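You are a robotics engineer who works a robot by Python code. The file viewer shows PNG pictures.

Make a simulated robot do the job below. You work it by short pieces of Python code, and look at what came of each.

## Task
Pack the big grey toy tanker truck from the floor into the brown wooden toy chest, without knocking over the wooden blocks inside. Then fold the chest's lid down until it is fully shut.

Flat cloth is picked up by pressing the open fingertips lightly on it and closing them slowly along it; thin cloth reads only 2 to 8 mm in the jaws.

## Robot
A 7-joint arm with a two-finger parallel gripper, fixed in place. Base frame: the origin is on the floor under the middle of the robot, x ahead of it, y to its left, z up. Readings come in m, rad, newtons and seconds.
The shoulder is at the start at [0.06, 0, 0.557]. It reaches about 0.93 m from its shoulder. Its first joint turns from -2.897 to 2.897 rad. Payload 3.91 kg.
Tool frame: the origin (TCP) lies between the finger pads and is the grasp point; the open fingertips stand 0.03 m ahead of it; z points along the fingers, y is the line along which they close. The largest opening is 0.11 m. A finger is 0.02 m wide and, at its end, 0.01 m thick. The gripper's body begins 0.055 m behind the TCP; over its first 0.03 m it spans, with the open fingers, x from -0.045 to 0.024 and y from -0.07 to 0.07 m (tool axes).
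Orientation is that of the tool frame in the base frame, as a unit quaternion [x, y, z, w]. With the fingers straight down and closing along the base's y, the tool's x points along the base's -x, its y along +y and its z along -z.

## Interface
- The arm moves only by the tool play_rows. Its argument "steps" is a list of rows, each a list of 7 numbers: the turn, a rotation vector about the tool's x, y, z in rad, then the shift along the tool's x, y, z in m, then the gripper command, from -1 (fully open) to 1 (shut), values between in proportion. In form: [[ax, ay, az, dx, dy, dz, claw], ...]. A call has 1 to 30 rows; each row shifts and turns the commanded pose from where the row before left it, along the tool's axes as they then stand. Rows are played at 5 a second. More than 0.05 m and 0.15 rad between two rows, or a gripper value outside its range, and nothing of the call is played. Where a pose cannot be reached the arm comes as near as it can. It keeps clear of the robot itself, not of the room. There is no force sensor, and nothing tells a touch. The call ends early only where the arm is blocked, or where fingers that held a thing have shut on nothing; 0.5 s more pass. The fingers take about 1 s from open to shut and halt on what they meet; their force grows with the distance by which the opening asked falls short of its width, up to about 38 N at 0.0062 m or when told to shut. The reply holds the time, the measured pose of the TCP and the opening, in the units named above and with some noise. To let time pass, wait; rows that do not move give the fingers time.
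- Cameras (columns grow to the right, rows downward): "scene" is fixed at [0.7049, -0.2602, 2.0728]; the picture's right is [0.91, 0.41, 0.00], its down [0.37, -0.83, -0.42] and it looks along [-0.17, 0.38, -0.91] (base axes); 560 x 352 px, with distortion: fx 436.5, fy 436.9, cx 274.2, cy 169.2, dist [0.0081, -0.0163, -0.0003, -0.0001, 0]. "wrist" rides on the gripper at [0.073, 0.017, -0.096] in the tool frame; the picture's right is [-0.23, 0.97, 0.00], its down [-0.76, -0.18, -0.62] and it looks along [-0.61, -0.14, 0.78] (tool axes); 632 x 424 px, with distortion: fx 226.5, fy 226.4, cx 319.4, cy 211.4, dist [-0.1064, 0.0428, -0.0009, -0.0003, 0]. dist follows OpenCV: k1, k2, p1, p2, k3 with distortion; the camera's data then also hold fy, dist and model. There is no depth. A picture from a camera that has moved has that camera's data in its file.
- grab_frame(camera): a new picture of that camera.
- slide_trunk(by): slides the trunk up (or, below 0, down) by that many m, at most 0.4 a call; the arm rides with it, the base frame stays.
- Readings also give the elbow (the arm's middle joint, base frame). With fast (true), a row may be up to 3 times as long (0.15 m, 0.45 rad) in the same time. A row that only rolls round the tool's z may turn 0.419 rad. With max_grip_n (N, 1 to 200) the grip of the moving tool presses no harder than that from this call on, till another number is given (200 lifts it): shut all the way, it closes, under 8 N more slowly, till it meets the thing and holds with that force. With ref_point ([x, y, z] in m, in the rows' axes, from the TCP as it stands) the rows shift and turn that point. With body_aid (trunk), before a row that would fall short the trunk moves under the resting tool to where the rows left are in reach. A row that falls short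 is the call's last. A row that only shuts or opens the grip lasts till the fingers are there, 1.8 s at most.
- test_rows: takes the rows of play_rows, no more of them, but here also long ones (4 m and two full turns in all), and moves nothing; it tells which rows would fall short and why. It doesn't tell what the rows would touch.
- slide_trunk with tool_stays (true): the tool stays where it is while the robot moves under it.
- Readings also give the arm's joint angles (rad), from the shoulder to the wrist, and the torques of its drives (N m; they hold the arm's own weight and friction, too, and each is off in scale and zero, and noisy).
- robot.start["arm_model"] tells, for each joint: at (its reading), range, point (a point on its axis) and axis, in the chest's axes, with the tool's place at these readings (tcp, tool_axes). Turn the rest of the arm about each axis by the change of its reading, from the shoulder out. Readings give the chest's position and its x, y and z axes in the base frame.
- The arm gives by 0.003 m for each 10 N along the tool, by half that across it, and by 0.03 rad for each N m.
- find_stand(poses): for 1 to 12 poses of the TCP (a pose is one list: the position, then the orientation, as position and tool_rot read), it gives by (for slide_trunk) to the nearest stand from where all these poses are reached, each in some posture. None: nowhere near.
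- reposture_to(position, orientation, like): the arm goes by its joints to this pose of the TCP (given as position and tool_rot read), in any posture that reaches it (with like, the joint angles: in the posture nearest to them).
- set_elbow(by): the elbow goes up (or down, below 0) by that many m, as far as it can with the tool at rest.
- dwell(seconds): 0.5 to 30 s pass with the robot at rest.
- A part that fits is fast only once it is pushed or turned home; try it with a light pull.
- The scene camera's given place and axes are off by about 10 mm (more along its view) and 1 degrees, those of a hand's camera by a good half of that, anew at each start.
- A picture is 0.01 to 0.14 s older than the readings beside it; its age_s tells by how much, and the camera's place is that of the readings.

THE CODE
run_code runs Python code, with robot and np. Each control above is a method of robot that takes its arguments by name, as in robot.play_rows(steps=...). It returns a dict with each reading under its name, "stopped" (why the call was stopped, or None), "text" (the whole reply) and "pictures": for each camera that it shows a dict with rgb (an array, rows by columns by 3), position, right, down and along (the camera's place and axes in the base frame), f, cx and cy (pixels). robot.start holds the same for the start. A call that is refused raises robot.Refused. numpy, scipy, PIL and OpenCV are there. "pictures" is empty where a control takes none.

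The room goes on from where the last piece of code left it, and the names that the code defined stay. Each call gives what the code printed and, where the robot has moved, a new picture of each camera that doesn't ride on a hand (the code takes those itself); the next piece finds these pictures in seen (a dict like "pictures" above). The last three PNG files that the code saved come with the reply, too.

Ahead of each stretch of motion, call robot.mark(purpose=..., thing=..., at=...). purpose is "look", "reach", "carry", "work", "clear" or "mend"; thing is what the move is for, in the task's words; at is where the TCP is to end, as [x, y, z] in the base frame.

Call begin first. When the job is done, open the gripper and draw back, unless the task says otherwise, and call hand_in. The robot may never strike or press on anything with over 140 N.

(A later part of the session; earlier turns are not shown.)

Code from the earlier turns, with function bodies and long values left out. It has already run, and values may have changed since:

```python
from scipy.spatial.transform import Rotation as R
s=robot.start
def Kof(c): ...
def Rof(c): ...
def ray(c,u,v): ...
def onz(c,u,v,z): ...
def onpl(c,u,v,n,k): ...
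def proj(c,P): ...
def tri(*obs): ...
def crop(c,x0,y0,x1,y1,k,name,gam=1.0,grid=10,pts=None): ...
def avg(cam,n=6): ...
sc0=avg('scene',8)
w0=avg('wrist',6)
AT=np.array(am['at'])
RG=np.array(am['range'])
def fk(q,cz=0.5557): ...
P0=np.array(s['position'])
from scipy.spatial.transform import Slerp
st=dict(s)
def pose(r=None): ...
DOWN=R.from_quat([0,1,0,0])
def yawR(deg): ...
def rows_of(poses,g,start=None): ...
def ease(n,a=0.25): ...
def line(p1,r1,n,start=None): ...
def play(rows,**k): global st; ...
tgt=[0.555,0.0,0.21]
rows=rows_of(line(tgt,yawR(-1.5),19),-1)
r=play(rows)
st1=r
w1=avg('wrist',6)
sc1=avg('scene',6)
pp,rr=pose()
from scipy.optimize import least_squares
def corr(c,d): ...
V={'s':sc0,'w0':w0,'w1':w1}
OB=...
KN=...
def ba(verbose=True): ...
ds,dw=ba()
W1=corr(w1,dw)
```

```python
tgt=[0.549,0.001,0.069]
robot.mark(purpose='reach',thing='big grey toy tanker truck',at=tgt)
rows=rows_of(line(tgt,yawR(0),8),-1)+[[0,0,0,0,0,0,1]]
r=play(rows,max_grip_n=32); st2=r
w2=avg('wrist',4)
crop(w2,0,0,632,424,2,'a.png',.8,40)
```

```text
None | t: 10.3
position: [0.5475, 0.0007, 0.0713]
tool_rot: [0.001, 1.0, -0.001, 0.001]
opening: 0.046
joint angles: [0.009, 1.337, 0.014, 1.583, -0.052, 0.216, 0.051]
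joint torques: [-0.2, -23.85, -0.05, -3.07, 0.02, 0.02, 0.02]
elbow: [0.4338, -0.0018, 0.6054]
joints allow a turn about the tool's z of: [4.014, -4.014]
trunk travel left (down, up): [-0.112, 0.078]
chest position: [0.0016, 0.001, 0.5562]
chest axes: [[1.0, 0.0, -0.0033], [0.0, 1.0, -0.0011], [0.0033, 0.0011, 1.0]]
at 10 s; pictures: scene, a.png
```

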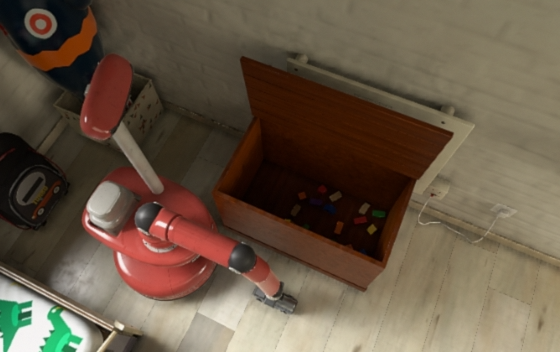

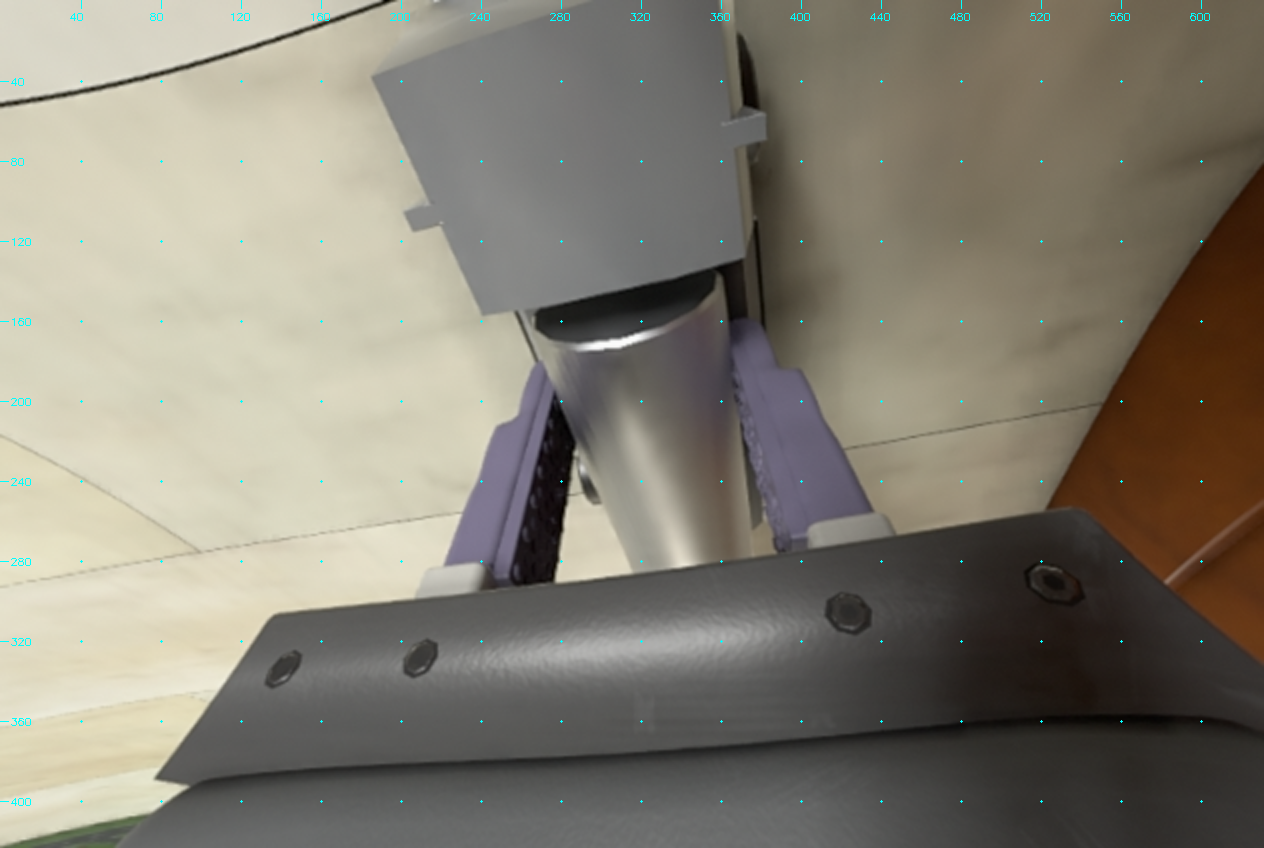

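```python
V['w2']=w2
OB['D'][1]['w2']=(100,275.3)
OB['cab1'][1]['w2']=(241,157); OB['cab2'][1]['w2']=(371,129)
OB['cab3']=(None,{'w1':(261,26.5),'w2':(186,37.5)})
ds,dw=ba()
S=corr(sc0,ds)
for z in (.45,.465,.48):
    print(z,{n:onz(S,*uv,z)[:2] for n,uv in dict(FL=(211.3,193.3),FR=(384.5,267.5),BR=(416,180),BL=(254,116),iFL=(217,189.8),iFR=(382,261.5),iBL=(259,117.5),iBR=(411.5,177.5)).items()})
print('foot',onz(S,223,226,0),onz(S,364.5,291.5,0))
for n,uv in dict(orange=(302,195),orangeL=(297,194),wood=(295,210),woodL=(290,212),yel=(287,220),yelL=(283.5,219),green=(306,226),red=(322,189)).items(): print(n,onz(S,*uv,.045))
print('inner corner',[onz(S,263,159,z) for z in (.02,.04)])
for x in (0.175,0.185):
    print('lid TL',onpl(S,240.3,59.5,[1,0,0],x),onpl(S,242,55.5,[1,0,0],x),onpl(S,252,114,[1,0,0],x))
for x in (.915,.925): print('lid TR',onpl(S,451.5,137,[1,0,0],x),onpl(S,453,132.5,[1,0,0],x),onpl(S,419,179,[1,0,0],x))
```

```text
[-0.0061  0.014   0.0014 -0.0049  0.0024 -0.0074] [ 0.009  -0.007   0.0015 -0.0035 -0.0039  0.0077  0.0005] rms 0.8946968797890109 6.894170824343936
A [ 0.253  -0.1981  0.    ]
B [ 0.4464 -0.1989 -0.0002]
C [ 0.4476 -0.3063  0.0001]
D [ 0.6408 -0.3071  0.0001]
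E [0.9255 0.208  0.0002]
knot [ 0.9656 -0.0444 -0.0001]
FR [0.9074 0.2102 0.4686]
cab1 [ 0.5088 -0.0244  0.0743]
cab2 [0.5083 0.0276 0.0773]
tank [ 0.6483 -0.0011  0.0742]
orange [0.4736 0.5024 0.0638]
wood [0.6235 0.5756 0.0417]
purple [0.5462 0.5002 0.0615]
wood2 [0.7759 0.573  0.0444]
red2 [0.7793 0.5037 0.0493]
green [0.8498 0.579  0.0387]
cab3 [ 0.4668 -0.0275  0.0672]
0.45 {'FL': array([0.1834, 0.2102]), 'FR': array([0.9098, 0.2151]), 'BR': array([0.912 , 0.6043]), 'BL': array([0.1821, 0.6072]), 'iFL': array([0.1972, 0.2331]), 'iFR': array([0.8942, 0.2325]), 'iBL': array([0.2052, 0.6093]), 'iBR': array([0.8922, 0.6075])}
0.465 {'FL': array([0.1882, 0.2058]), 'FR': array([0.9079, 0.2107]), 'BR': array([0.91  , 0.5963]), 'BL': array([0.1869, 0.5991]), 'iFL': array([0.2018, 0.2285]), 'iFR': array([0.8924, 0.2279]), 'iBL': array([0.2098, 0.6012]), 'iBR': array([0.8904, 0.5994])}
0.48 {'FL': array([0.1929, 0.2014]), 'FR': array([0.906 , 0.2062]), 'BR': array([0.9081, 0.5882]), 'BL': array([0.1917, 0.5911]), 'iFL': array([0.2065, 0.2239]), 'iFR': array([0.8907, 0.2233]), 'iBL': array([0.2144, 0.5931]), 'iBR': array([0.8887, 0.5913])}
foot [0.1752 0.2122 0.    ] [0.9187 0.2043 0.    ]
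orange [0.4719 0.5084 0.045 ]
orangeL [0.447 0.503 0.045]
wood [0.4717 0.4214 0.045 ]
woodL [0.4535 0.4017 0.045 ]
yel [0.4567 0.3581 0.045 ]
yelL [0.4391 0.3557 0.045 ]
green [0.5527 0.3684 0.045 ]
red [0.5506 0.5796 0.045 ]
inner corner [array([0.2027, 0.6198, 0.02  ]), array([0.2075, 0.6112, 0.04  ])]
lid TL [0.175  0.5658 0.8725] [0.175  0.5799 0.8778] [0.175  0.6039 0.4664]
lid TL [0.185  0.55   0.8953] [0.185  0.5638 0.9006] [0.185  0.5874 0.4969]
lid TR [0.915  0.5641 0.8744] [0.915  0.5817 0.8746] [0.915  0.5867 0.4997]
lid TR [0.925  0.6033 0.8178] [0.925  0.6217 0.8179] [0.925  0.6269 0.4254]
at 10 s; pictures: none, as the robot has not moved
```

```python
def ik(p,r,q0,cz=.556,it=60):
    q=np.array(q0,float)
    for k in range(it):
        pp,Rm,pts,axs=fk(q,cz)
        e=np.r_[np.array(p)-pp,(r*R.from_matrix(Rm).inv()).as_rotvec()]
        if np.linalg.norm(e)<1e-5: break
        J=np.vstack([np.cross(axs,pp-pts).T,axs.T])
        dq=J.T@np.linalg.solve(J@J.T+1e-4*np.eye(6),e)
        q=np.clip(q+dq*min(1,.2/np.abs(dq).max()),RG[:,0],RG[:,1])
    return q,np.linalg.norm(e)
def spheres(q,cz=.556):
    pp,Rm,pts,axs=fk(q,cz); out=[]
    sh=pts[1];el=pts[3];wr=pts[5]
    for u in np.linspace(0,.33,12): out.append(('upper',sh+axs[2]*u,.058))
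    out.append(('elbow',el,.06))
    for u in np.linspace(0,.31,12): out.append(('fore',wr-axs[4]*u,.047))
    for u in np.linspace(0,.1,4): out.append(('wrist',wr+Rm[:,2]*u,.045))
    for y in (-.045,0,.045): out.append(('body',pp+Rm@[-.01,y,-.085],.04))
    out.append(('cam',pp+Rm@[.073,.017,-.105],.035))
    return out
BOX={'front':([.187,.208,0],[.908,.228,.467]),'left':([.187,.208,0],[.207,.62,.467]),'back':([.187,.597,0],[.908,.62,.467]),'lid':([.175,.56,.467],[.915,.62,.88])}
def clear(q,cz=.556,boxes=None):
    best={}
    for n,c,rad in spheres(q,cz):
        for b,(lo,hi) in (boxes or BOX).items():
            d=np.linalg.norm(c-np.clip(c,lo,hi))-rad
            if b not in best or d<best[b][0]: best[b]=(round(float(d),3),n)
    return best
from scipy.interpolate import CubicSpline,BSpline
def bez(ctrl,n,a=.2,k=3):
    ctrl=np.array(ctrl,float);m=len(ctrl);k=min(k,m-1)
    sp=BSpline(np.r_[[0]*k,np.linspace(0,1,m-k+1),[1]*k],ctrl,k)
    t=np.linspace(0,1,1000);P=sp(t);L=np.r_[0,np.cumsum(np.linalg.norm(np.diff(P[:,:3],axis=0),axis=1))]
    u=ease(n,a);return sp(np.interp(u*L[-1],L,t)),u
p,r=pose()
for yaw in (90,75):
  for cz in (.556,.63):
    P,u=bez([p,p+[0,0,.2],[.53,0,.48],[.5,.05,.62],[.42,.25,.62],[.34,.41,.60]],26)
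    ys=yaw*np.clip((u-.35)/.65,0,1)
    q=np.array(st['joint angles'])
    for pp,yy in zip(P,ys): q,e=ik(pp,yawR(yy),q,cz)
    print(yaw,cz,'above',q,clear(q,cz))
    for z in np.linspace(.6,.1,11): q,e=ik([.34,.41,z],yawR(yaw),q,cz)
    print('  down',q,fk(q,cz)[2][3],clear(q,cz))
    a=-np.arctan2(.41,.28);q,e=ik([.34,.41,.1],yawR(yaw),[a,1.3,0,1.58,0,.26,-a-np.radians(yaw)],cz)
    print('  plain',q,fk(q,cz)[2][3],clear(q,cz))
```

```text
90 0.556 above [-0.5138  0.3969  0.6091  1.6029 -0.2383  1.2183 -0.4013] {'front': (0.202, 'upper'), 'left': (0.195, 'body'), 'back': (0.241, 'body'), 'lid': (0.1, 'body')}
  down [-0.8198  1.2923  0.1968  1.5981 -0.6462  0.3186 -0.0745] [0.307  0.275  0.6237] {'front': (0.074, 'cam'), 'left': (0.048, 'body'), 'back': (0.137, 'body'), 'lid': (0.146, 'fore')}
  plain [-0.9721  1.2778 -0.0006  1.5982 -0.      0.2667 -0.5989] [0.268  0.3044 0.6283] {'front': (0.074, 'cam'), 'left': (0.048, 'body'), 'back': (0.137, 'body'), 'lid': (0.136, 'fore')}
90 0.63 above [-0.5245  0.4733  0.5925  1.7236 -0.3005  1.0379 -0.3499] {'front': (0.227, 'cam'), 'left': (0.195, 'body'), 'back': (0.241, 'body'), 'lid': (0.1, 'body')}
  down [-0.8342  1.4811  0.1826  1.4289 -0.672   0.2959 -0.0694] [0.3075 0.2827 0.6269] {'front': (0.074, 'cam'), 'left': (0.048, 'body'), 'back': (0.137, 'body'), 'lid': (0.144, 'fore')}
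  plain [-0.972   1.4685 -0.0006  1.429   0.      0.2452 -0.5989] [0.272  0.3102 0.631 ] {'front': (0.074, 'cam'), 'left': (0.048, 'body'), 'back': (0.137, 'body'), 'lid': (0.133, 'fore')}
75 0.556 above [-0.5423  0.3896  0.5692  1.6029 -0.2206  1.2151 -0.154 ] {'front': (0.202, 'upper'), 'left': (0.197, 'body'), 'back': (0.234, 'body'), 'lid': (0.089, 'body')}
  down [-0.8317  1.2901  0.1814  1.5981 -0.6039  0.3113  0.1547] [0.3041 0.2774 0.6244] {'front': (0.078, 'fore'), 'left': (0.052, 'body'), 'back': (0.126, 'body'), 'lid': (0.145, 'fore')}
  plain [-0.9722  1.2778 -0.0006  1.5982  0.      0.2667 -0.337 ] [0.268  0.3044 0.6283] {'front': (0.081, 'cam'), 'left': (0.052, 'body'), 'back': (0.126, 'body'), 'lid': (0.136, 'fore')}
75 0.63 above [-0.5614  0.4627  0.5413  1.7236 -0.2717  1.0319 -0.1117] {'front': (0.23, 'cam'), 'left': (0.197, 'body'), 'back': (0.234, 'body'), 'lid': (0.089, 'body')}
  down [-0.8488  1.4786  0.1633  1.4289 -0.6127  0.2865  0.1484] [0.3039 0.2858 0.6277] {'front': (0.081, 'cam'), 'left': (0.052, 'body'), 'back': (0.126, 'body'), 'lid': (0.142, 'fore')}
  plain [-0.9721  1.4685 -0.0006  1.429   0.      0.2452 -0.3371] [0.2719 0.3102 0.631 ] {'front': (0.081, 'cam'), 'left': (0.052, 'body'), 'back': (0.126, 'body'), 'lid': (0.133, 'fore')}
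at 10 s; pictures: none, as the robot has not moved
```

```python
p,r=pose()
P,u=bez([p,p+[0,0,.2],[.53,0,.48],[.5,.05,.63],[.40,.29,.63],[.335,.40,.61],[.335,.405,.56]],28,a=.18)
w_=np.clip((u-.33)/.62,0,1);ys=90*(w_*w_*(3-2*w_))
poses=[(a,yawR(y)) for a,y in zip(P,ys)]
# truck clearance
tc=np.array([[x,y,z] for x in np.linspace(-.1,.1,5) for y in (-.045,.045) for z in (0,.072)])
print([round(min(np.linalg.norm((a+b.apply(tc))-np.clip(a+b.apply(tc),lo,hi),axis=1).min() for lo,hi in BOX.values()),3) for a,b in poses])
rows=rows_of(poses,1);A=np.array(rows);print(np.linalg.norm(A[:,:3],axis=1).max(),np.linalg.norm(A[:,3:6],axis=1).max())
t=robot.test_rows(steps=rows)['text'];print(t)
if 'every row' in t:
    robot.mark(purpose='carry',thing='big grey toy tanker truck',at=[.335,.405,.10])
    r=play(rows); st3=r
    w3=avg('wrist',6); sc3=avg('scene',6)
    crop(w3,0,0,632,424,2,'a.png',.55,40)
```

```text
[np.float64(0.162), np.float64(0.162), np.float64(0.162), np.float64(0.162), np.float64(0.162), np.float64(0.162), np.float64(0.162), np.float64(0.161), np.float64(0.161), np.float64(0.159), np.float64(0.154), np.float64(0.144), np.float64(0.129), np.float64(0.109), np.float64(0.088), np.float64(0.075), np.float64(0.076), np.float64(0.084), np.float64(0.088), np.float64(0.089), np.float64(0.088), np.float64(0.085), np.float64(0.082), np.float64(0.078), np.float64(0.079), np.float64(0.062), np.float64(0.056), np.float64(0.055)]
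0.1557384031874091 0.03910723374585551
every row is in reach
Traceback (most recent call last):
  File "code11", line 13, in <module>
    r=play(rows); st3=r
  File "code5", line 21, in play
    r=robot.play_rows(steps=rows,**k); st=r; print(r['stopped'],'|',r['text']); return r
Refused: row 17 steps farther than a row can; nothing moved
at 10 s; pictures: scene
```

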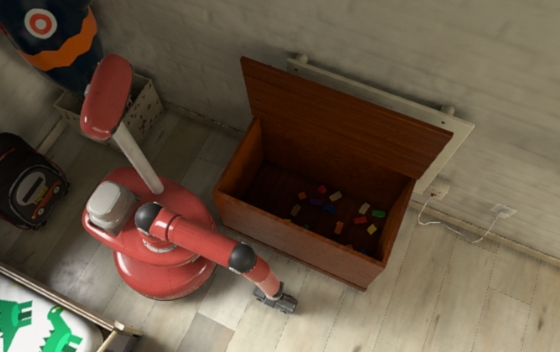

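```python
w_=np.clip((u-.27)/.70,0,1);ys=90*(w_*w_*(3-2*w_))
poses=[(a,yawR(y)) for a,y in zip(P,ys)]
print(min(min(np.linalg.norm((a+b.apply(tc))-np.clip(a+b.apply(tc),lo,hi),axis=1).min() for lo,hi in BOX.values()) for a,b in poses))
rows=rows_of(poses,1);A=np.array(rows);print(np.linalg.norm(A[:,:3],axis=1).max(),np.linalg.norm(A[:,3:6],axis=1).max())
robot.mark(purpose='carry',thing='big grey toy tanker truck',at=[.335,.405,.10])
r=play(rows); st3=r
w3=avg('wrist',6); sc3=avg('scene',6)
crop(w3,0,0,632,424,2,'a.png',.55,40)
```

```text
0.05500000000000005
0.13766163390138744 0.03910723374585551
None | t: 16.5
position: [0.3335, 0.4028, 0.5601]
tool_rot: [0.708, -0.707, -0.002, 0.0]
opening: 0.0457
joint angles: [-0.518, 0.393, 0.581, 1.717, -0.23, 1.096, -0.403]
joint torques: [0.42, -17.62, 2.27, -8.26, 0.05, -0.03, -0.06]
elbow: [0.1971, 0.104, 0.8906]
joints allow a turn about the tool's z of: [3.665, -3.316]
trunk travel left (down, up): [-0.112, 0.078]
chest position: [0.0013, 0.0018, 0.556]
chest axes: [[1.0, 0.0, -0.0015], [0.0, 1.0, -0.0033], [0.0015, 0.0033, 1.0]]
at 17 s; pictures: scene, a.png
```

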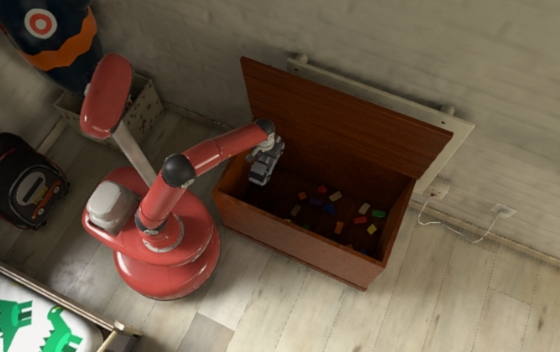

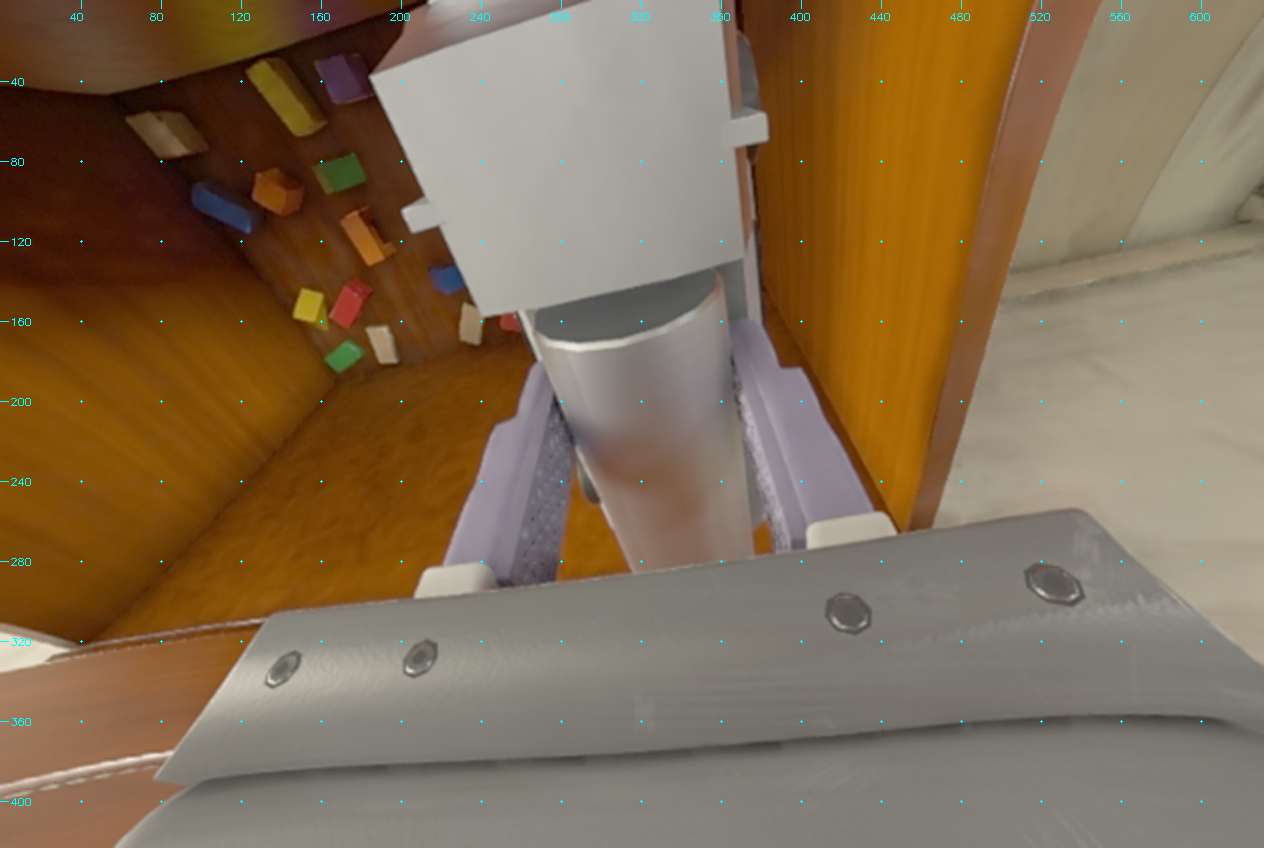

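```python
crop(w3,130,90,270,200,9,'a.png',.5,10)
crop(sc0,280,175,395,260,11,'b.png',.45,10)
crop(w0,435,55,505,180,9,'c.png',.45,10)
```

```text
at 17 s; pictures: a.png, b.png, c.png
```

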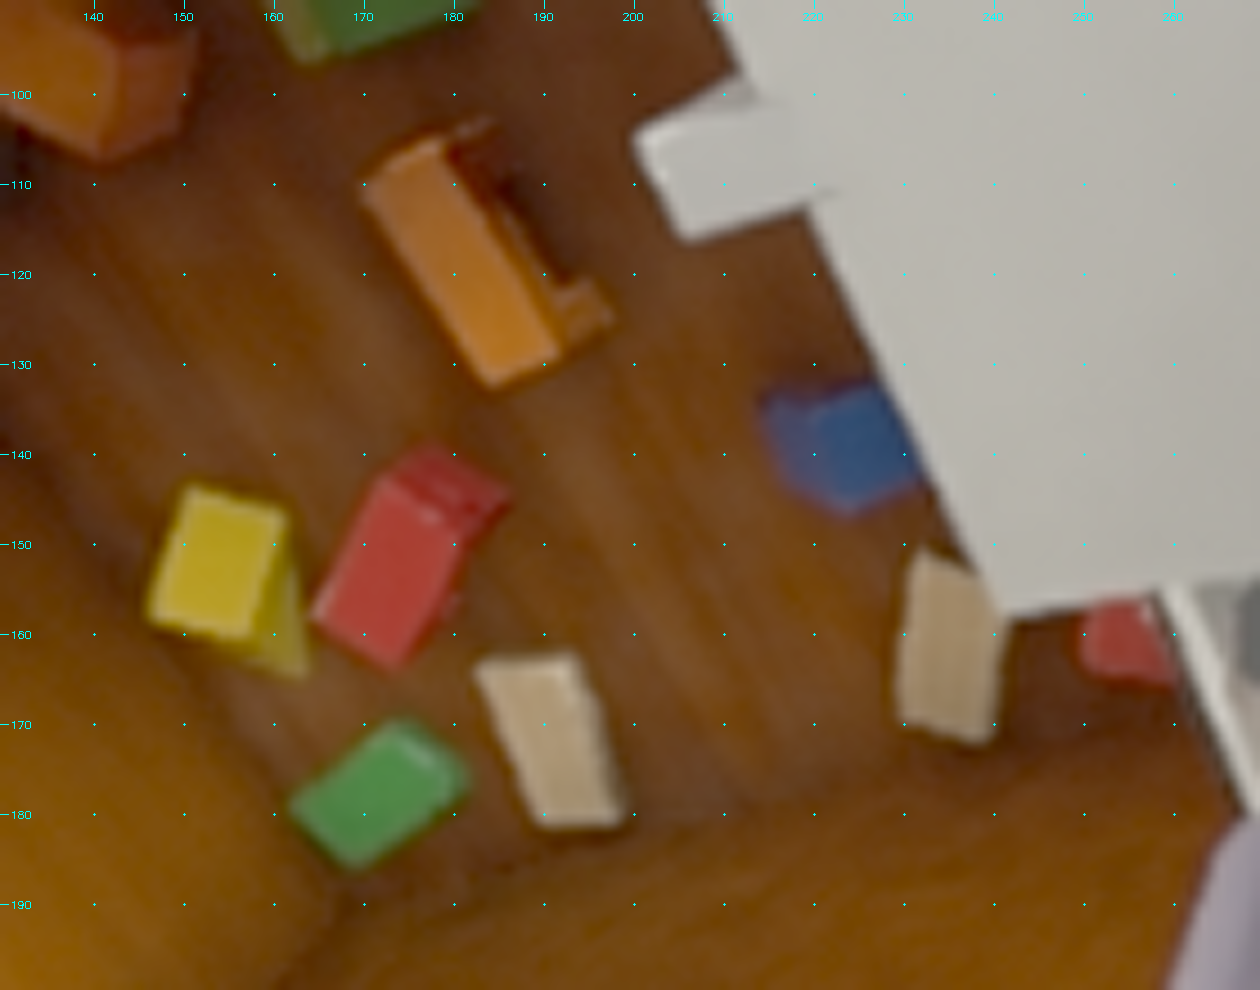

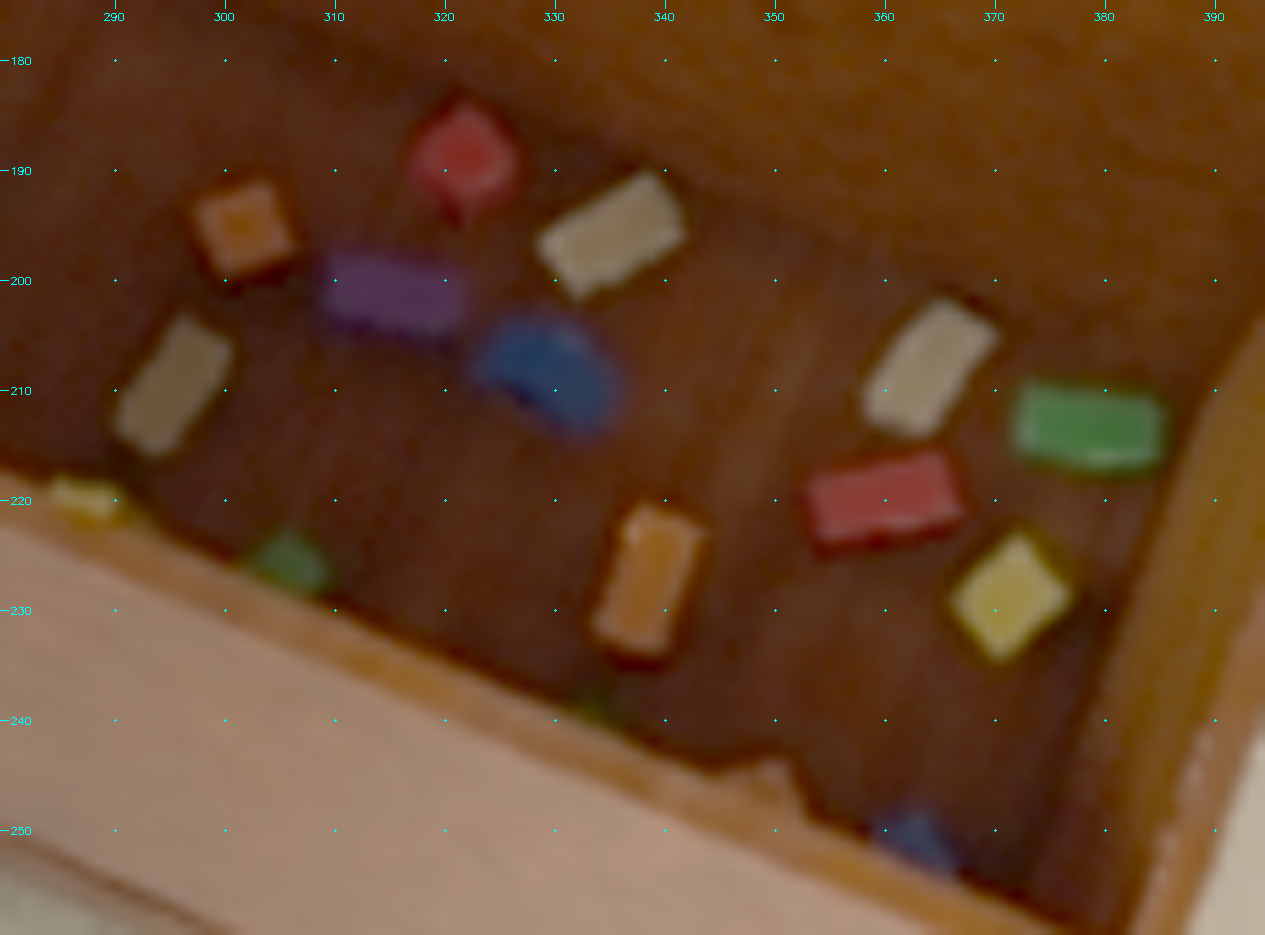

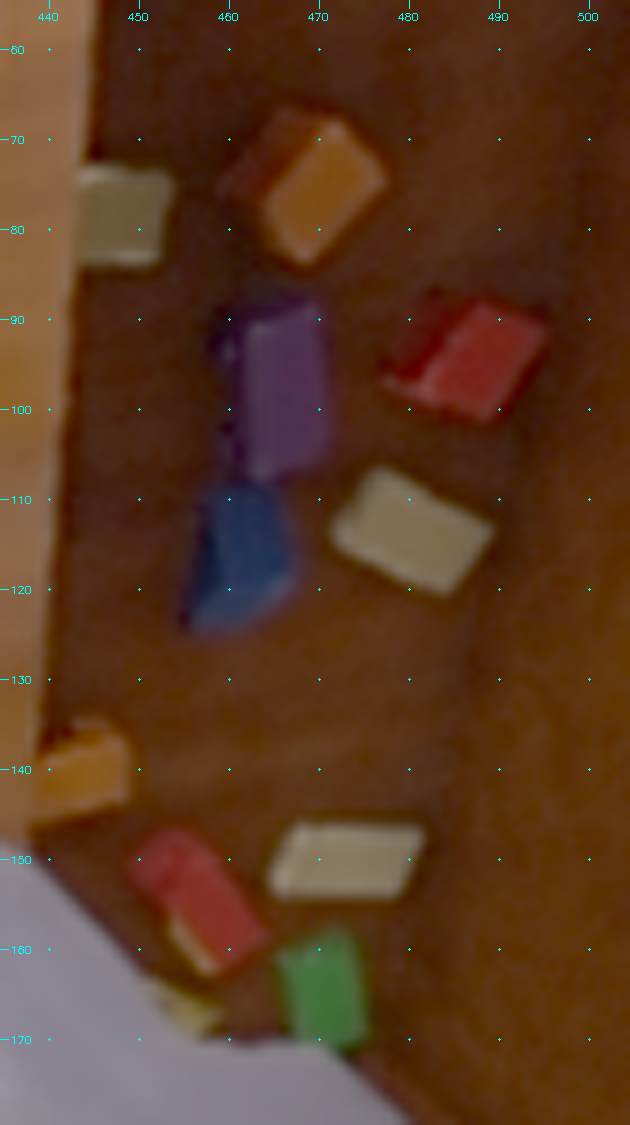

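```python
V['w3']=w3
OB['wood'][1]['w3']=(235,162);OB['wood2'][1]['w3']=(190.5,172.2);OB['green'][1]['w3']=(171.2,178)
OB['red2']=(None,{'w0':(457.7,155.3),'s':(360,219.7),'w3':(172.3,153.3)})
OB['arch']=(None,{'s':(338.5,227),'w3':(180.7,119)})
OB['yel']=(None,{'s':(371.5,228.7),'w3':(153.7,152)})
OB['tank'][1].pop('w0',None)
KN.append(('s',fk(st3['joint angles'])[2][5]*0+np.array(st3['position'])+pose(st3)[1].apply([0,0,-.205]),(264.5,128),1.5))
ds,dw=ba()
S=corr(sc0,ds);W3=corr(w3,dw);W0=corr(w0,dw)
def drop(c,top,bot,z):
    T=onz(c,*top,z);o,d=ray(c,*bot);k=((T-o)[:2]@d[:2])/(d[:2]@d[:2]);return T,o+d*k
print(drop(W3,(191.7,129),(197.8,125),.05),drop(W3,(180,147.5),(186.3,144.3),.05))
for z in (.01,.02,.03): print(z,'BR floor corner',onz(W3,167,190,z),'back',onz(W3,215,179,z),onz(W0,487,125,z),'left',onz(W3,400,176,z),'front',onz(W3,61,47,z),onz(W3,205,4,z),onz(S,263,159,z))
for z in (.455,.465): print(z,'left rim',[onz(W3,*uv,z) for uv in [(516,0),(453,263),(550,0),(466,263),(44,320),(130,309)]], onz(W0,555,240,z),onz(W0,631,139,z))
crop(sc3,220,100,320,200,10,'a.png',.6,10,proj(S,[KN[-1][1],st3['position']]))
```

```text
[-0.0046  0.013   0.0023 -0.008   0.0017  0.0017] [ 0.0095 -0.006  -0.0018 -0.0033 -0.0039  0.0083  0.0002] rms 0.9258949942070337 8.046533345386043
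A [ 0.2535 -0.1971 -0.    ]
B [ 0.4465 -0.1979 -0.0002]
C [ 0.4473 -0.305   0.0001]
D [ 0.64   -0.3065 -0.0001]
E [0.9233 0.2073 0.0002]
knot [ 0.9649 -0.0442  0.    ]
FR [0.9039 0.2077 0.4723]
cab1 [ 0.5092 -0.0243  0.0738]
cab2 [0.5089 0.0278 0.0765]
tank [ 0.6493 -0.0012  0.0733]
orange [0.4739 0.497  0.0737]
wood [0.6228 0.5692 0.0532]
purple [0.5459 0.495  0.0708]
wood2 [0.7739 0.5675 0.0523]
red2 [0.7752 0.4933 0.0731]
green [0.8464 0.5707 0.0518]
cab3 [ 0.4672 -0.0269  0.0674]
arch [0.6959 0.416  0.0747]
yel [0.8421 0.4807 0.0542]
(array([0.6976, 0.4508, 0.05  ]), array([0.697 , 0.4524, 0.0133])) (array([0.7605, 0.4895, 0.05  ]), array([0.7588, 0.4938, 0.0184]))
0.01 BR floor corner [0.9292 0.626  0.01  ] back [0.7386 0.6278 0.01  ] [0.6948 0.6341 0.01  ] left [0.1419 0.7577 0.01  ] front [0.907  0.2235 0.01  ] [0.5438 0.2237 0.01  ] [0.2012 0.6208 0.01  ]
0.02 BR floor corner [0.9197 0.6214 0.02  ] back [0.7321 0.6232 0.02  ] [0.6901 0.6274 0.02  ] left [0.1447 0.751  0.02  ] front [0.8979 0.2252 0.02  ] [0.5404 0.2254 0.02  ] [0.2036 0.6165 0.02  ]
0.03 BR floor corner [0.9102 0.6168 0.03  ] back [0.7256 0.6185 0.03  ] [0.6854 0.6206 0.03  ] left [0.1475 0.7443 0.03  ] front [0.8887 0.2269 0.03  ] [0.5369 0.2271 0.03  ] [0.206  0.6122 0.03  ]
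0.455 left rim [array([0.1926, 0.3435, 0.455 ]), array([0.1907, 0.6247, 0.455 ]), array([0.1725, 0.3497, 0.455 ]), array([0.1709, 0.6303, 0.455 ]), array([0.9323, 0.6282, 0.455 ]), array([0.7515, 0.6342, 0.455 ])] [0.9189 0.6414 0.455 ] [0.5906 0.6365 0.455 ]
0.465 left rim [array([0.1993, 0.3429, 0.465 ]), array([0.1975, 0.6096, 0.465 ]), array([0.1803, 0.3487, 0.465 ]), array([0.1788, 0.6148, 0.465 ]), array([0.9008, 0.6128, 0.465 ]), array([0.7293, 0.6186, 0.465 ])] [0.9048 0.628  0.465 ] [0.5836 0.6232 0.465 ]
at 17 s; pictures: a.png
```

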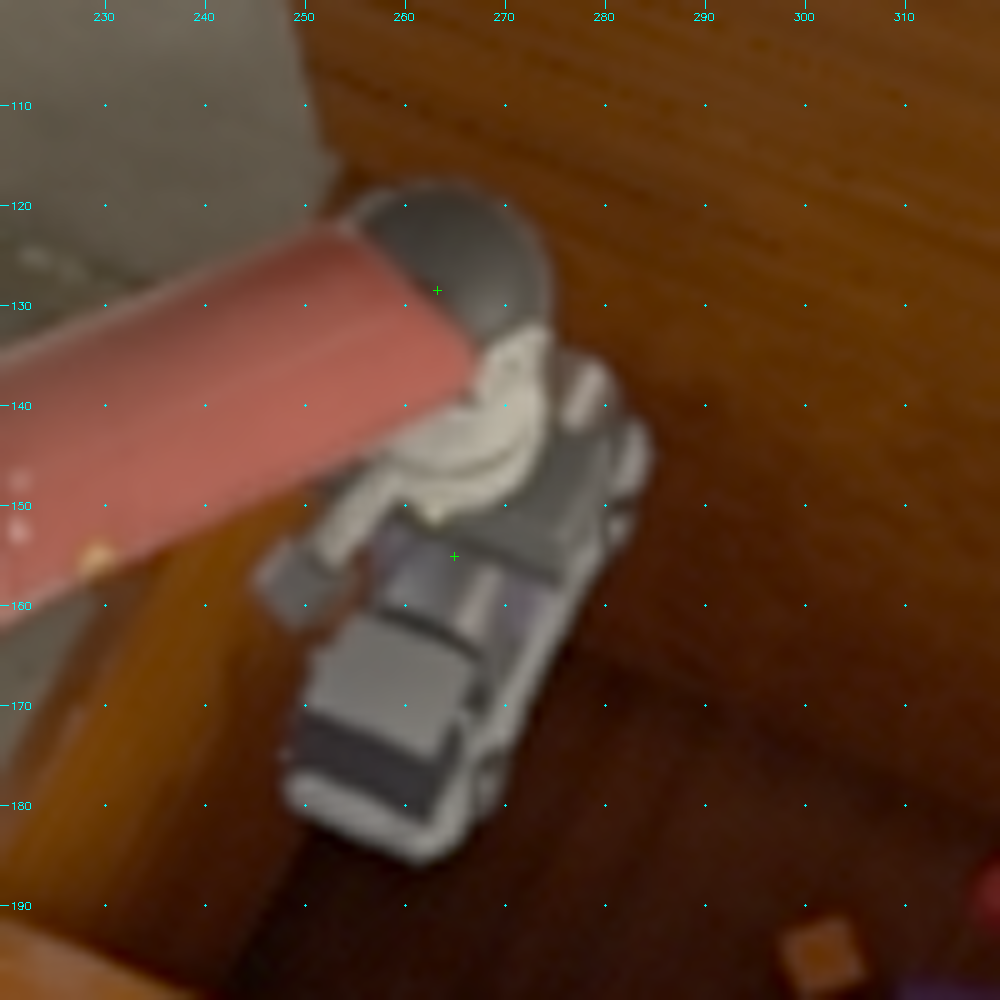

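```python
p,r=pose()
P,u=bez([p,[.333,.42,.42],[.33,.465,.28],[.33,.465,.165]],14,a=.3)
poses=[(a,yawR(90)) for a in P]
q=np.array(st['joint angles'])
for a,b in poses[1::2]:
    q,e=ik(a,b,q);print(a,clear(q))
rows=rows_of(poses,1)
robot.mark(purpose='carry',thing='big grey toy tanker truck',at=[.33,.465,.11])
r=play(rows); st4=r
w4=avg('wrist',6); sc4=avg('scene',6)
crop(w4,0,0,632,424,2,'a.png',.55,40)
```

```text
[0.3334 0.4063 0.5341] {'front': (0.167, 'cam'), 'left': (0.133, 'body'), 'back': (0.196, 'body'), 'lid': (0.104, 'body')}
[0.3329 0.4169 0.4704] {'front': (0.124, 'cam'), 'left': (0.08, 'body'), 'back': (0.152, 'body'), 'lid': (0.093, 'body')}
[0.3321 0.4311 0.3989] {'front': (0.1, 'cam'), 'left': (0.042, 'body'), 'back': (0.117, 'body'), 'lid': (0.079, 'body')}
[0.3313 0.4454 0.3273] {'front': (0.109, 'cam'), 'left': (0.039, 'body'), 'back': (0.102, 'body'), 'lid': (0.068, 'fore')}
[0.3305 0.4577 0.2554] {'front': (0.122, 'cam'), 'left': (0.038, 'body'), 'back': (0.089, 'body'), 'lid': (0.056, 'fore')}
[0.33   0.4643 0.1912] {'front': (0.124, 'fore'), 'left': (0.038, 'body'), 'back': (0.083, 'body'), 'lid': (0.072, 'fore')}
[0.33  0.465 0.165] {'front': (0.117, 'fore'), 'left': (0.038, 'body'), 'back': (0.082, 'body'), 'lid': (0.083, 'fore')}
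None | t: 19.7
position: [0.333, 0.4661, 0.1653]
tool_rot: [0.707, -0.707, 0.002, -0.002]
opening: 0.0457
joint angles: [-0.857, 1.183, 0.262, 1.548, -0.562, 0.478, -0.106]
joint torques: [-0.17, -26.37, 2.37, -4.54, -0.06, -0.06, 0.02]
elbow: [0.2892, 0.2782, 0.6633]
joints allow a turn about the tool's z of: [4.363, -3.316]
trunk travel left (down, up): [-0.112, 0.078]
chest position: [0.0011, 0.0031, 0.5563]
chest axes: [[1.0, 0.0, -0.002], [0.0, 1.0, -0.0046], [0.002, 0.0046, 1.0]]
at 20 s; pictures: scene, a.png
```

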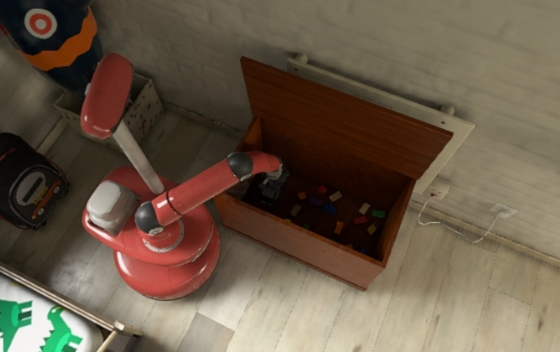

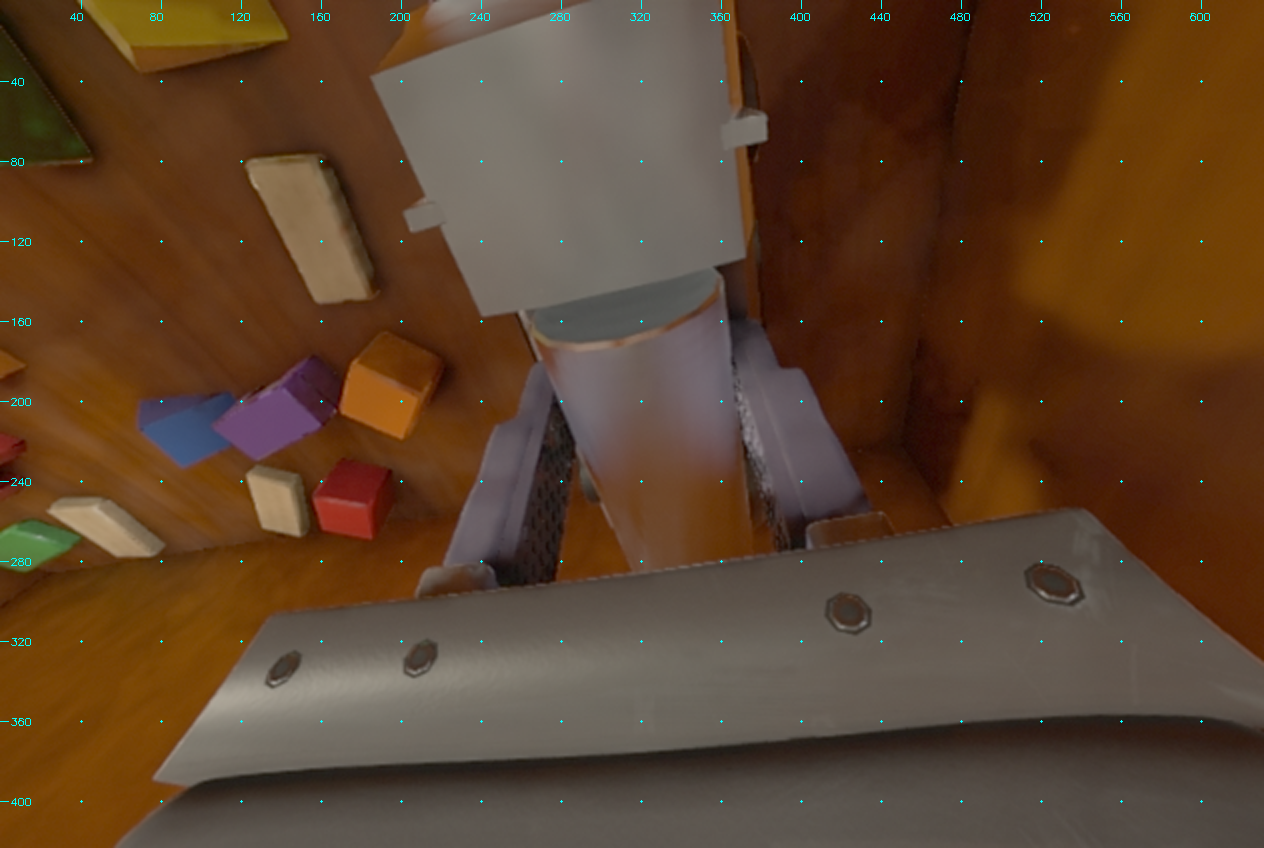

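```python
crop(w4,95,135,235,280,8,'a.png',.5,10)
```

```text
at 20 s; pictures: a.png
```

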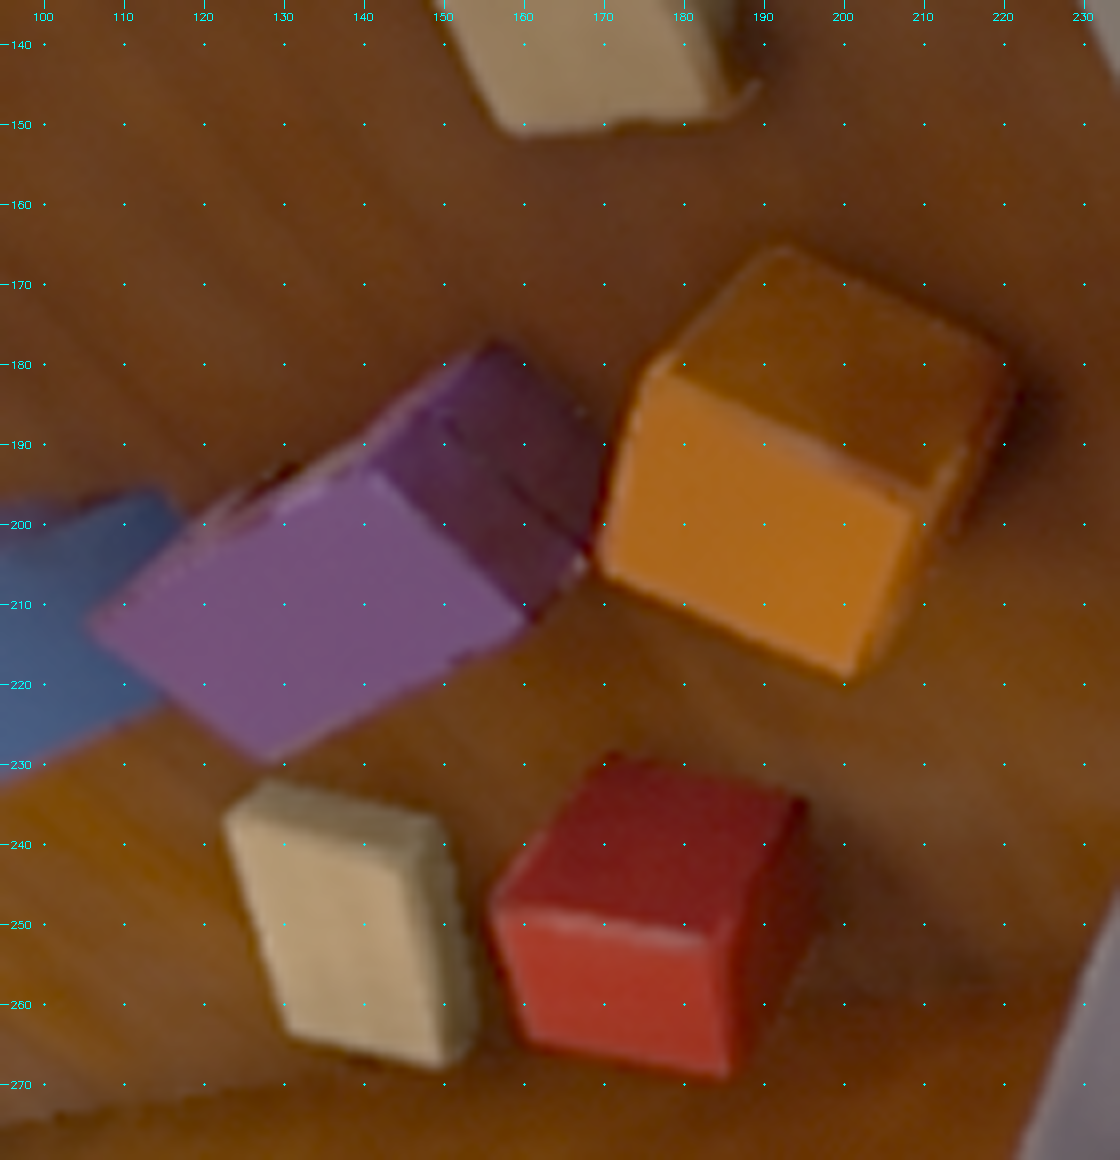

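```python
V['w4']=w4
OB['orange'][1]['w4']=(189.3,201);OB['orange'][1]['w0']=(470.3,75.5);OB['orange'][1]['s']=(301.7,195.2)
OB['wood'][1]['w4']=(137.3,253)
OB['purple'][1]['w4']=(133,212);OB['purple'][1]['w0']=(466.3,98)
OB['red']=(None,{'w4':(172,258.5),'w0':(488.3,95),'s':(321.8,188.8)})
OB['plank']=(None,{'w4':(156.5,117.5),'s':(295.2,209.5)})
ds,dw=ba()
S=corr(sc0,ds);W4=corr(w4,dw)
for z in (.068,.072,.076):
    print(z,drop(W4,(210.5,197.5),(222,181),z),drop(W4,(175.5,180),(192,165),z),drop(W4,(185,252),(195.5,234.5),z),drop(W4,(156,247),(171,228.5),z))
for z in (.03,.04,.05): print(onz(W4,451,224,z),onz(W4,480,45,z),onz(W4,100,274,z),onz(S,263,159,z))
```

```text
[-0.0051  0.0148  0.0039 -0.0058  0.0019  0.0002] [ 0.0095 -0.0067 -0.0008 -0.0035 -0.0039  0.0082  0.0003] rms 0.8972349043418231 8.271148159829902
A [ 0.2535 -0.1975 -0.    ]
B [ 0.4465 -0.1981 -0.0002]
C [ 0.4475 -0.3052  0.0001]
D [ 0.6402 -0.3065 -0.    ]
E [0.9222 0.2081 0.0002]
knot [ 0.9647 -0.0433  0.    ]
FR [0.9037 0.2085 0.4723]
cab1 [ 0.509  -0.0244  0.0739]
cab2 [0.5087 0.0277 0.0767]
tank [ 0.6489 -0.0011  0.0737]
orange [0.4727 0.4922 0.0804]
wood [0.6205 0.5677 0.0583]
purple [0.5448 0.4923 0.078 ]
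wood2 [0.7723 0.5672 0.0542]
red2 [0.7737 0.4932 0.0749]
green [0.8447 0.5705 0.0536]
cab3 [ 0.467  -0.027   0.0675]
arch [0.6946 0.4159 0.0769]
yel [0.8405 0.4808 0.0562]
red [0.549  0.5673 0.0798]
plank [0.4707 0.4172 0.0568]
0.068 (array([0.4585, 0.5003, 0.068 ]), array([0.4579, 0.5011, 0.0348])) (array([0.4826, 0.4729, 0.068 ]), array([0.4818, 0.4745, 0.0341])) (array([0.538, 0.571, 0.068]), array([0.5376, 0.5714, 0.0356])) (array([0.5711, 0.5545, 0.068 ]), array([0.5701, 0.556 , 0.032 ]))
0.072 (array([0.4555, 0.498 , 0.072 ]), array([0.455 , 0.4988, 0.0395])) (array([0.4791, 0.4712, 0.072 ]), array([0.4783, 0.4728, 0.0388])) (array([0.5333, 0.5672, 0.072 ]), array([0.533 , 0.5676, 0.0403])) (array([0.5657, 0.551 , 0.072 ]), array([0.5647, 0.5525, 0.0368]))
0.076 (array([0.4525, 0.4958, 0.076 ]), array([0.452 , 0.4965, 0.0443])) (array([0.4756, 0.4695, 0.076 ]), array([0.4748, 0.4711, 0.0436])) (array([0.5286, 0.5634, 0.076 ]), array([0.5283, 0.5638, 0.045 ])) (array([0.5603, 0.5476, 0.076 ]), array([0.5593, 0.5491, 0.0416]))
[0.1871 0.6359 0.03  ] [0.1902 0.429  0.03  ] [0.7772 0.6284 0.03  ] [0.2038 0.6123 0.03  ]
[0.1931 0.6251 0.04  ] [0.196  0.4275 0.04  ] [0.7568 0.6179 0.04  ] [0.2062 0.608  0.04  ]
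[0.199  0.6144 0.05  ] [0.2018 0.426  0.05  ] [0.7364 0.6075 0.05  ] [0.2086 0.6037 0.05  ]
at 20 s; pictures: none, as the robot has not moved
```

```python
p,r=pose()
tgt=[.333,.466,.1145]
robot.mark(purpose='carry',thing='big grey toy tanker truck',at=tgt)
poses=[(p+(np.array(tgt)-p)*u,r) for u in (.15,.42,.68,.85,.95,1)]
r=play(rows_of(poses,1)); st5=r
w5=avg('wrist',6)
crop(w5,0,0,632,424,2,'a.png',.55,40)
```

```text
None | t: 21.3
position: [0.3331, 0.4676, 0.1198]
tool_rot: [0.708, -0.706, -0.001, 0.0]
opening: 0.0457
joint angles: [-0.859, 1.3, 0.264, 1.463, -0.604, 0.454, -0.087]
joint torques: [0.35, -20.4, 1.96, -2.91, 0.1, 0.04, -0.03]
elbow: [0.2952, 0.2889, 0.6219]
joints allow a turn about the tool's z of: [4.363, -3.316]
trunk travel left (down, up): [-0.112, 0.078]
chest position: [0.001, 0.0022, 0.5579]
chest axes: [[1.0, 0.0, -0.0014], [0.0, 1.0, -0.0037], [0.0014, 0.0037, 1.0]]
at 21 s; pictures: scene, a.png
```

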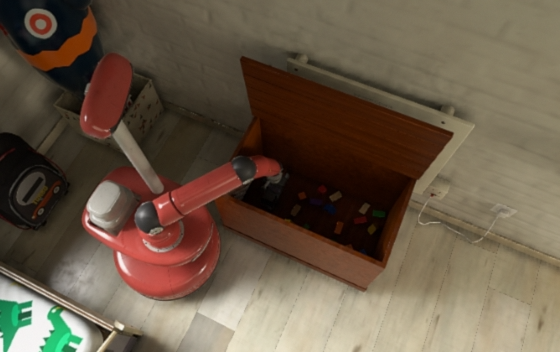

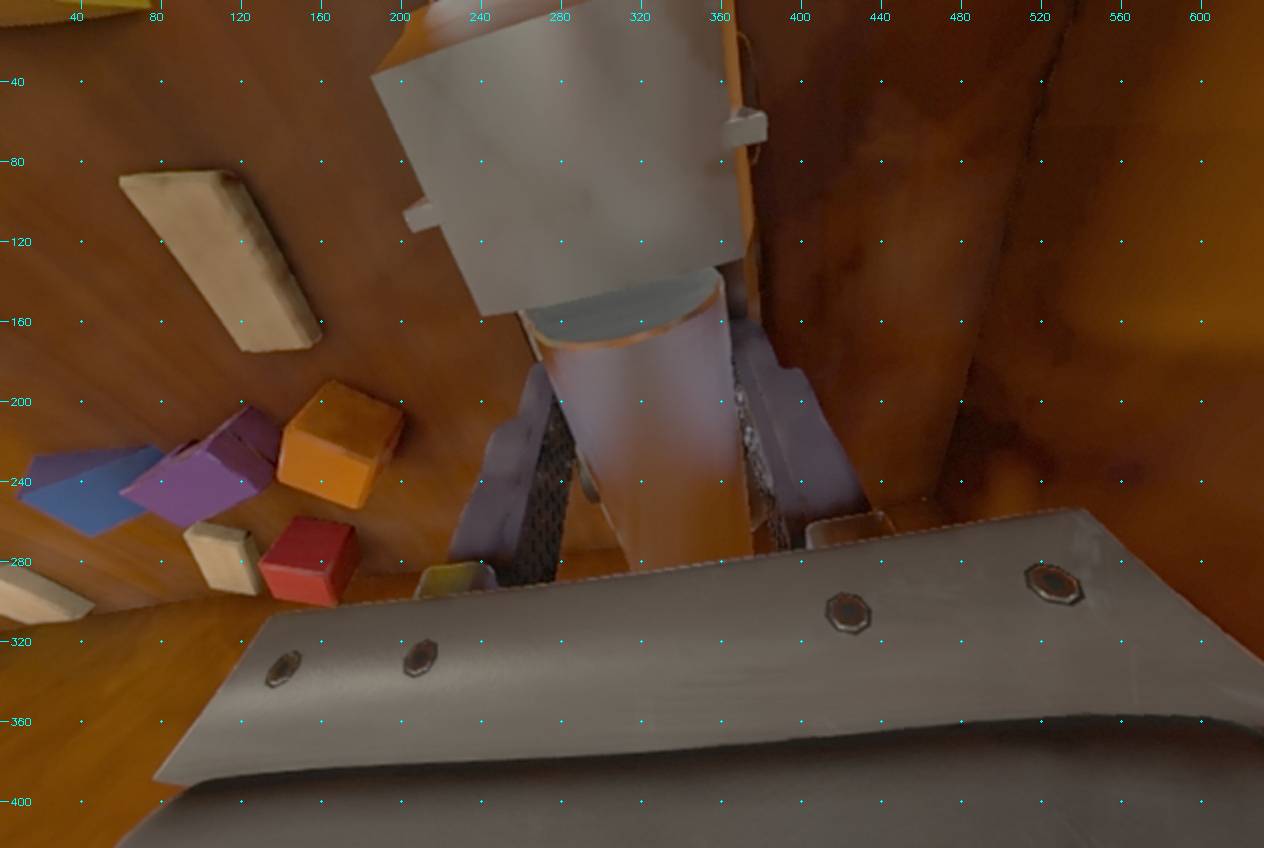

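```python
crop(sc1,228,45,288,130,12,'a.png',.55,10)
crop(sc1,395,120,465,200,12,'b.png',.55,10)
crop(w3,0,290,140,424,7,'c.png',.55,10)
W3=corr(w3,dw);W0=corr(w0,dw)
for z in (.468,.478):
    print(z,{n:onz(S,*uv,z)[:2] for n,uv in dict(FL=(211.3,193.3),FR=(384.5,267.5),BR=(416,180),BL=(254,116),iFL=(217,189.8),iFR=(382,261.5),iBL=(259,117.5),iBR=(411.5,177.5),lidBL=(252,114),lidBR=(419,179)).items()})
for z in (.86,.88,.9):
    print(z,onz(S,240.3,59.5,z),onz(S,242,55.5,z),onz(S,451.5,137,z),onz(S,453,132.5,z))
print('wall',onz(S,213,121,.06),onz(S,480,232,.06),'basket',onz(S,164,108,0),onz(S,152,80,.35))
```

```text
0.468 {'FL': array([0.1891, 0.2031]), 'FR': array([0.9042, 0.21  ]), 'BR': array([0.9053, 0.593 ]), 'BL': array([0.1868, 0.5938]), 'iFL': array([0.2026, 0.2257]), 'iFR': array([0.8888, 0.2271]), 'iBL': array([0.2096, 0.5959]), 'iBR': array([0.8858, 0.5961]), 'lidBL': array([0.1746, 0.5992]), 'lidBR': array([0.9148, 0.6022])}
0.478 {'FL': array([0.1923, 0.2002]), 'FR': array([0.9029, 0.207 ]), 'BR': array([0.904 , 0.5877]), 'BL': array([0.19  , 0.5884]), 'iFL': array([0.2057, 0.2226]), 'iFR': array([0.8876, 0.224 ]), 'iBL': array([0.2127, 0.5905]), 'iBR': array([0.8846, 0.5907]), 'lidBL': array([0.1779, 0.5938]), 'lidBR': array([0.9135, 0.5968])}
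0.86 [0.1693 0.5697 0.86  ] [0.1669 0.5876 0.86  ] [0.9126 0.5717 0.86  ] [0.9126 0.5895 0.86  ]
0.88 [0.1781 0.5559 0.88  ] [0.1757 0.5735 0.88  ] [0.9091 0.5579 0.88  ] [0.9091 0.5754 0.88  ]
0.9 [0.1868 0.5421 0.9   ] [0.1845 0.5595 0.9   ] [0.9056 0.5441 0.9   ] [0.9056 0.5613 0.9   ]
wall [-0.1303  0.6929  0.06  ] [1.311  0.6781 0.06  ] basket [-0.4457  0.6822  0.    ] [-0.3868  0.6354  0.35  ]
at 21 s; pictures: a.png, b.png, c.png
```

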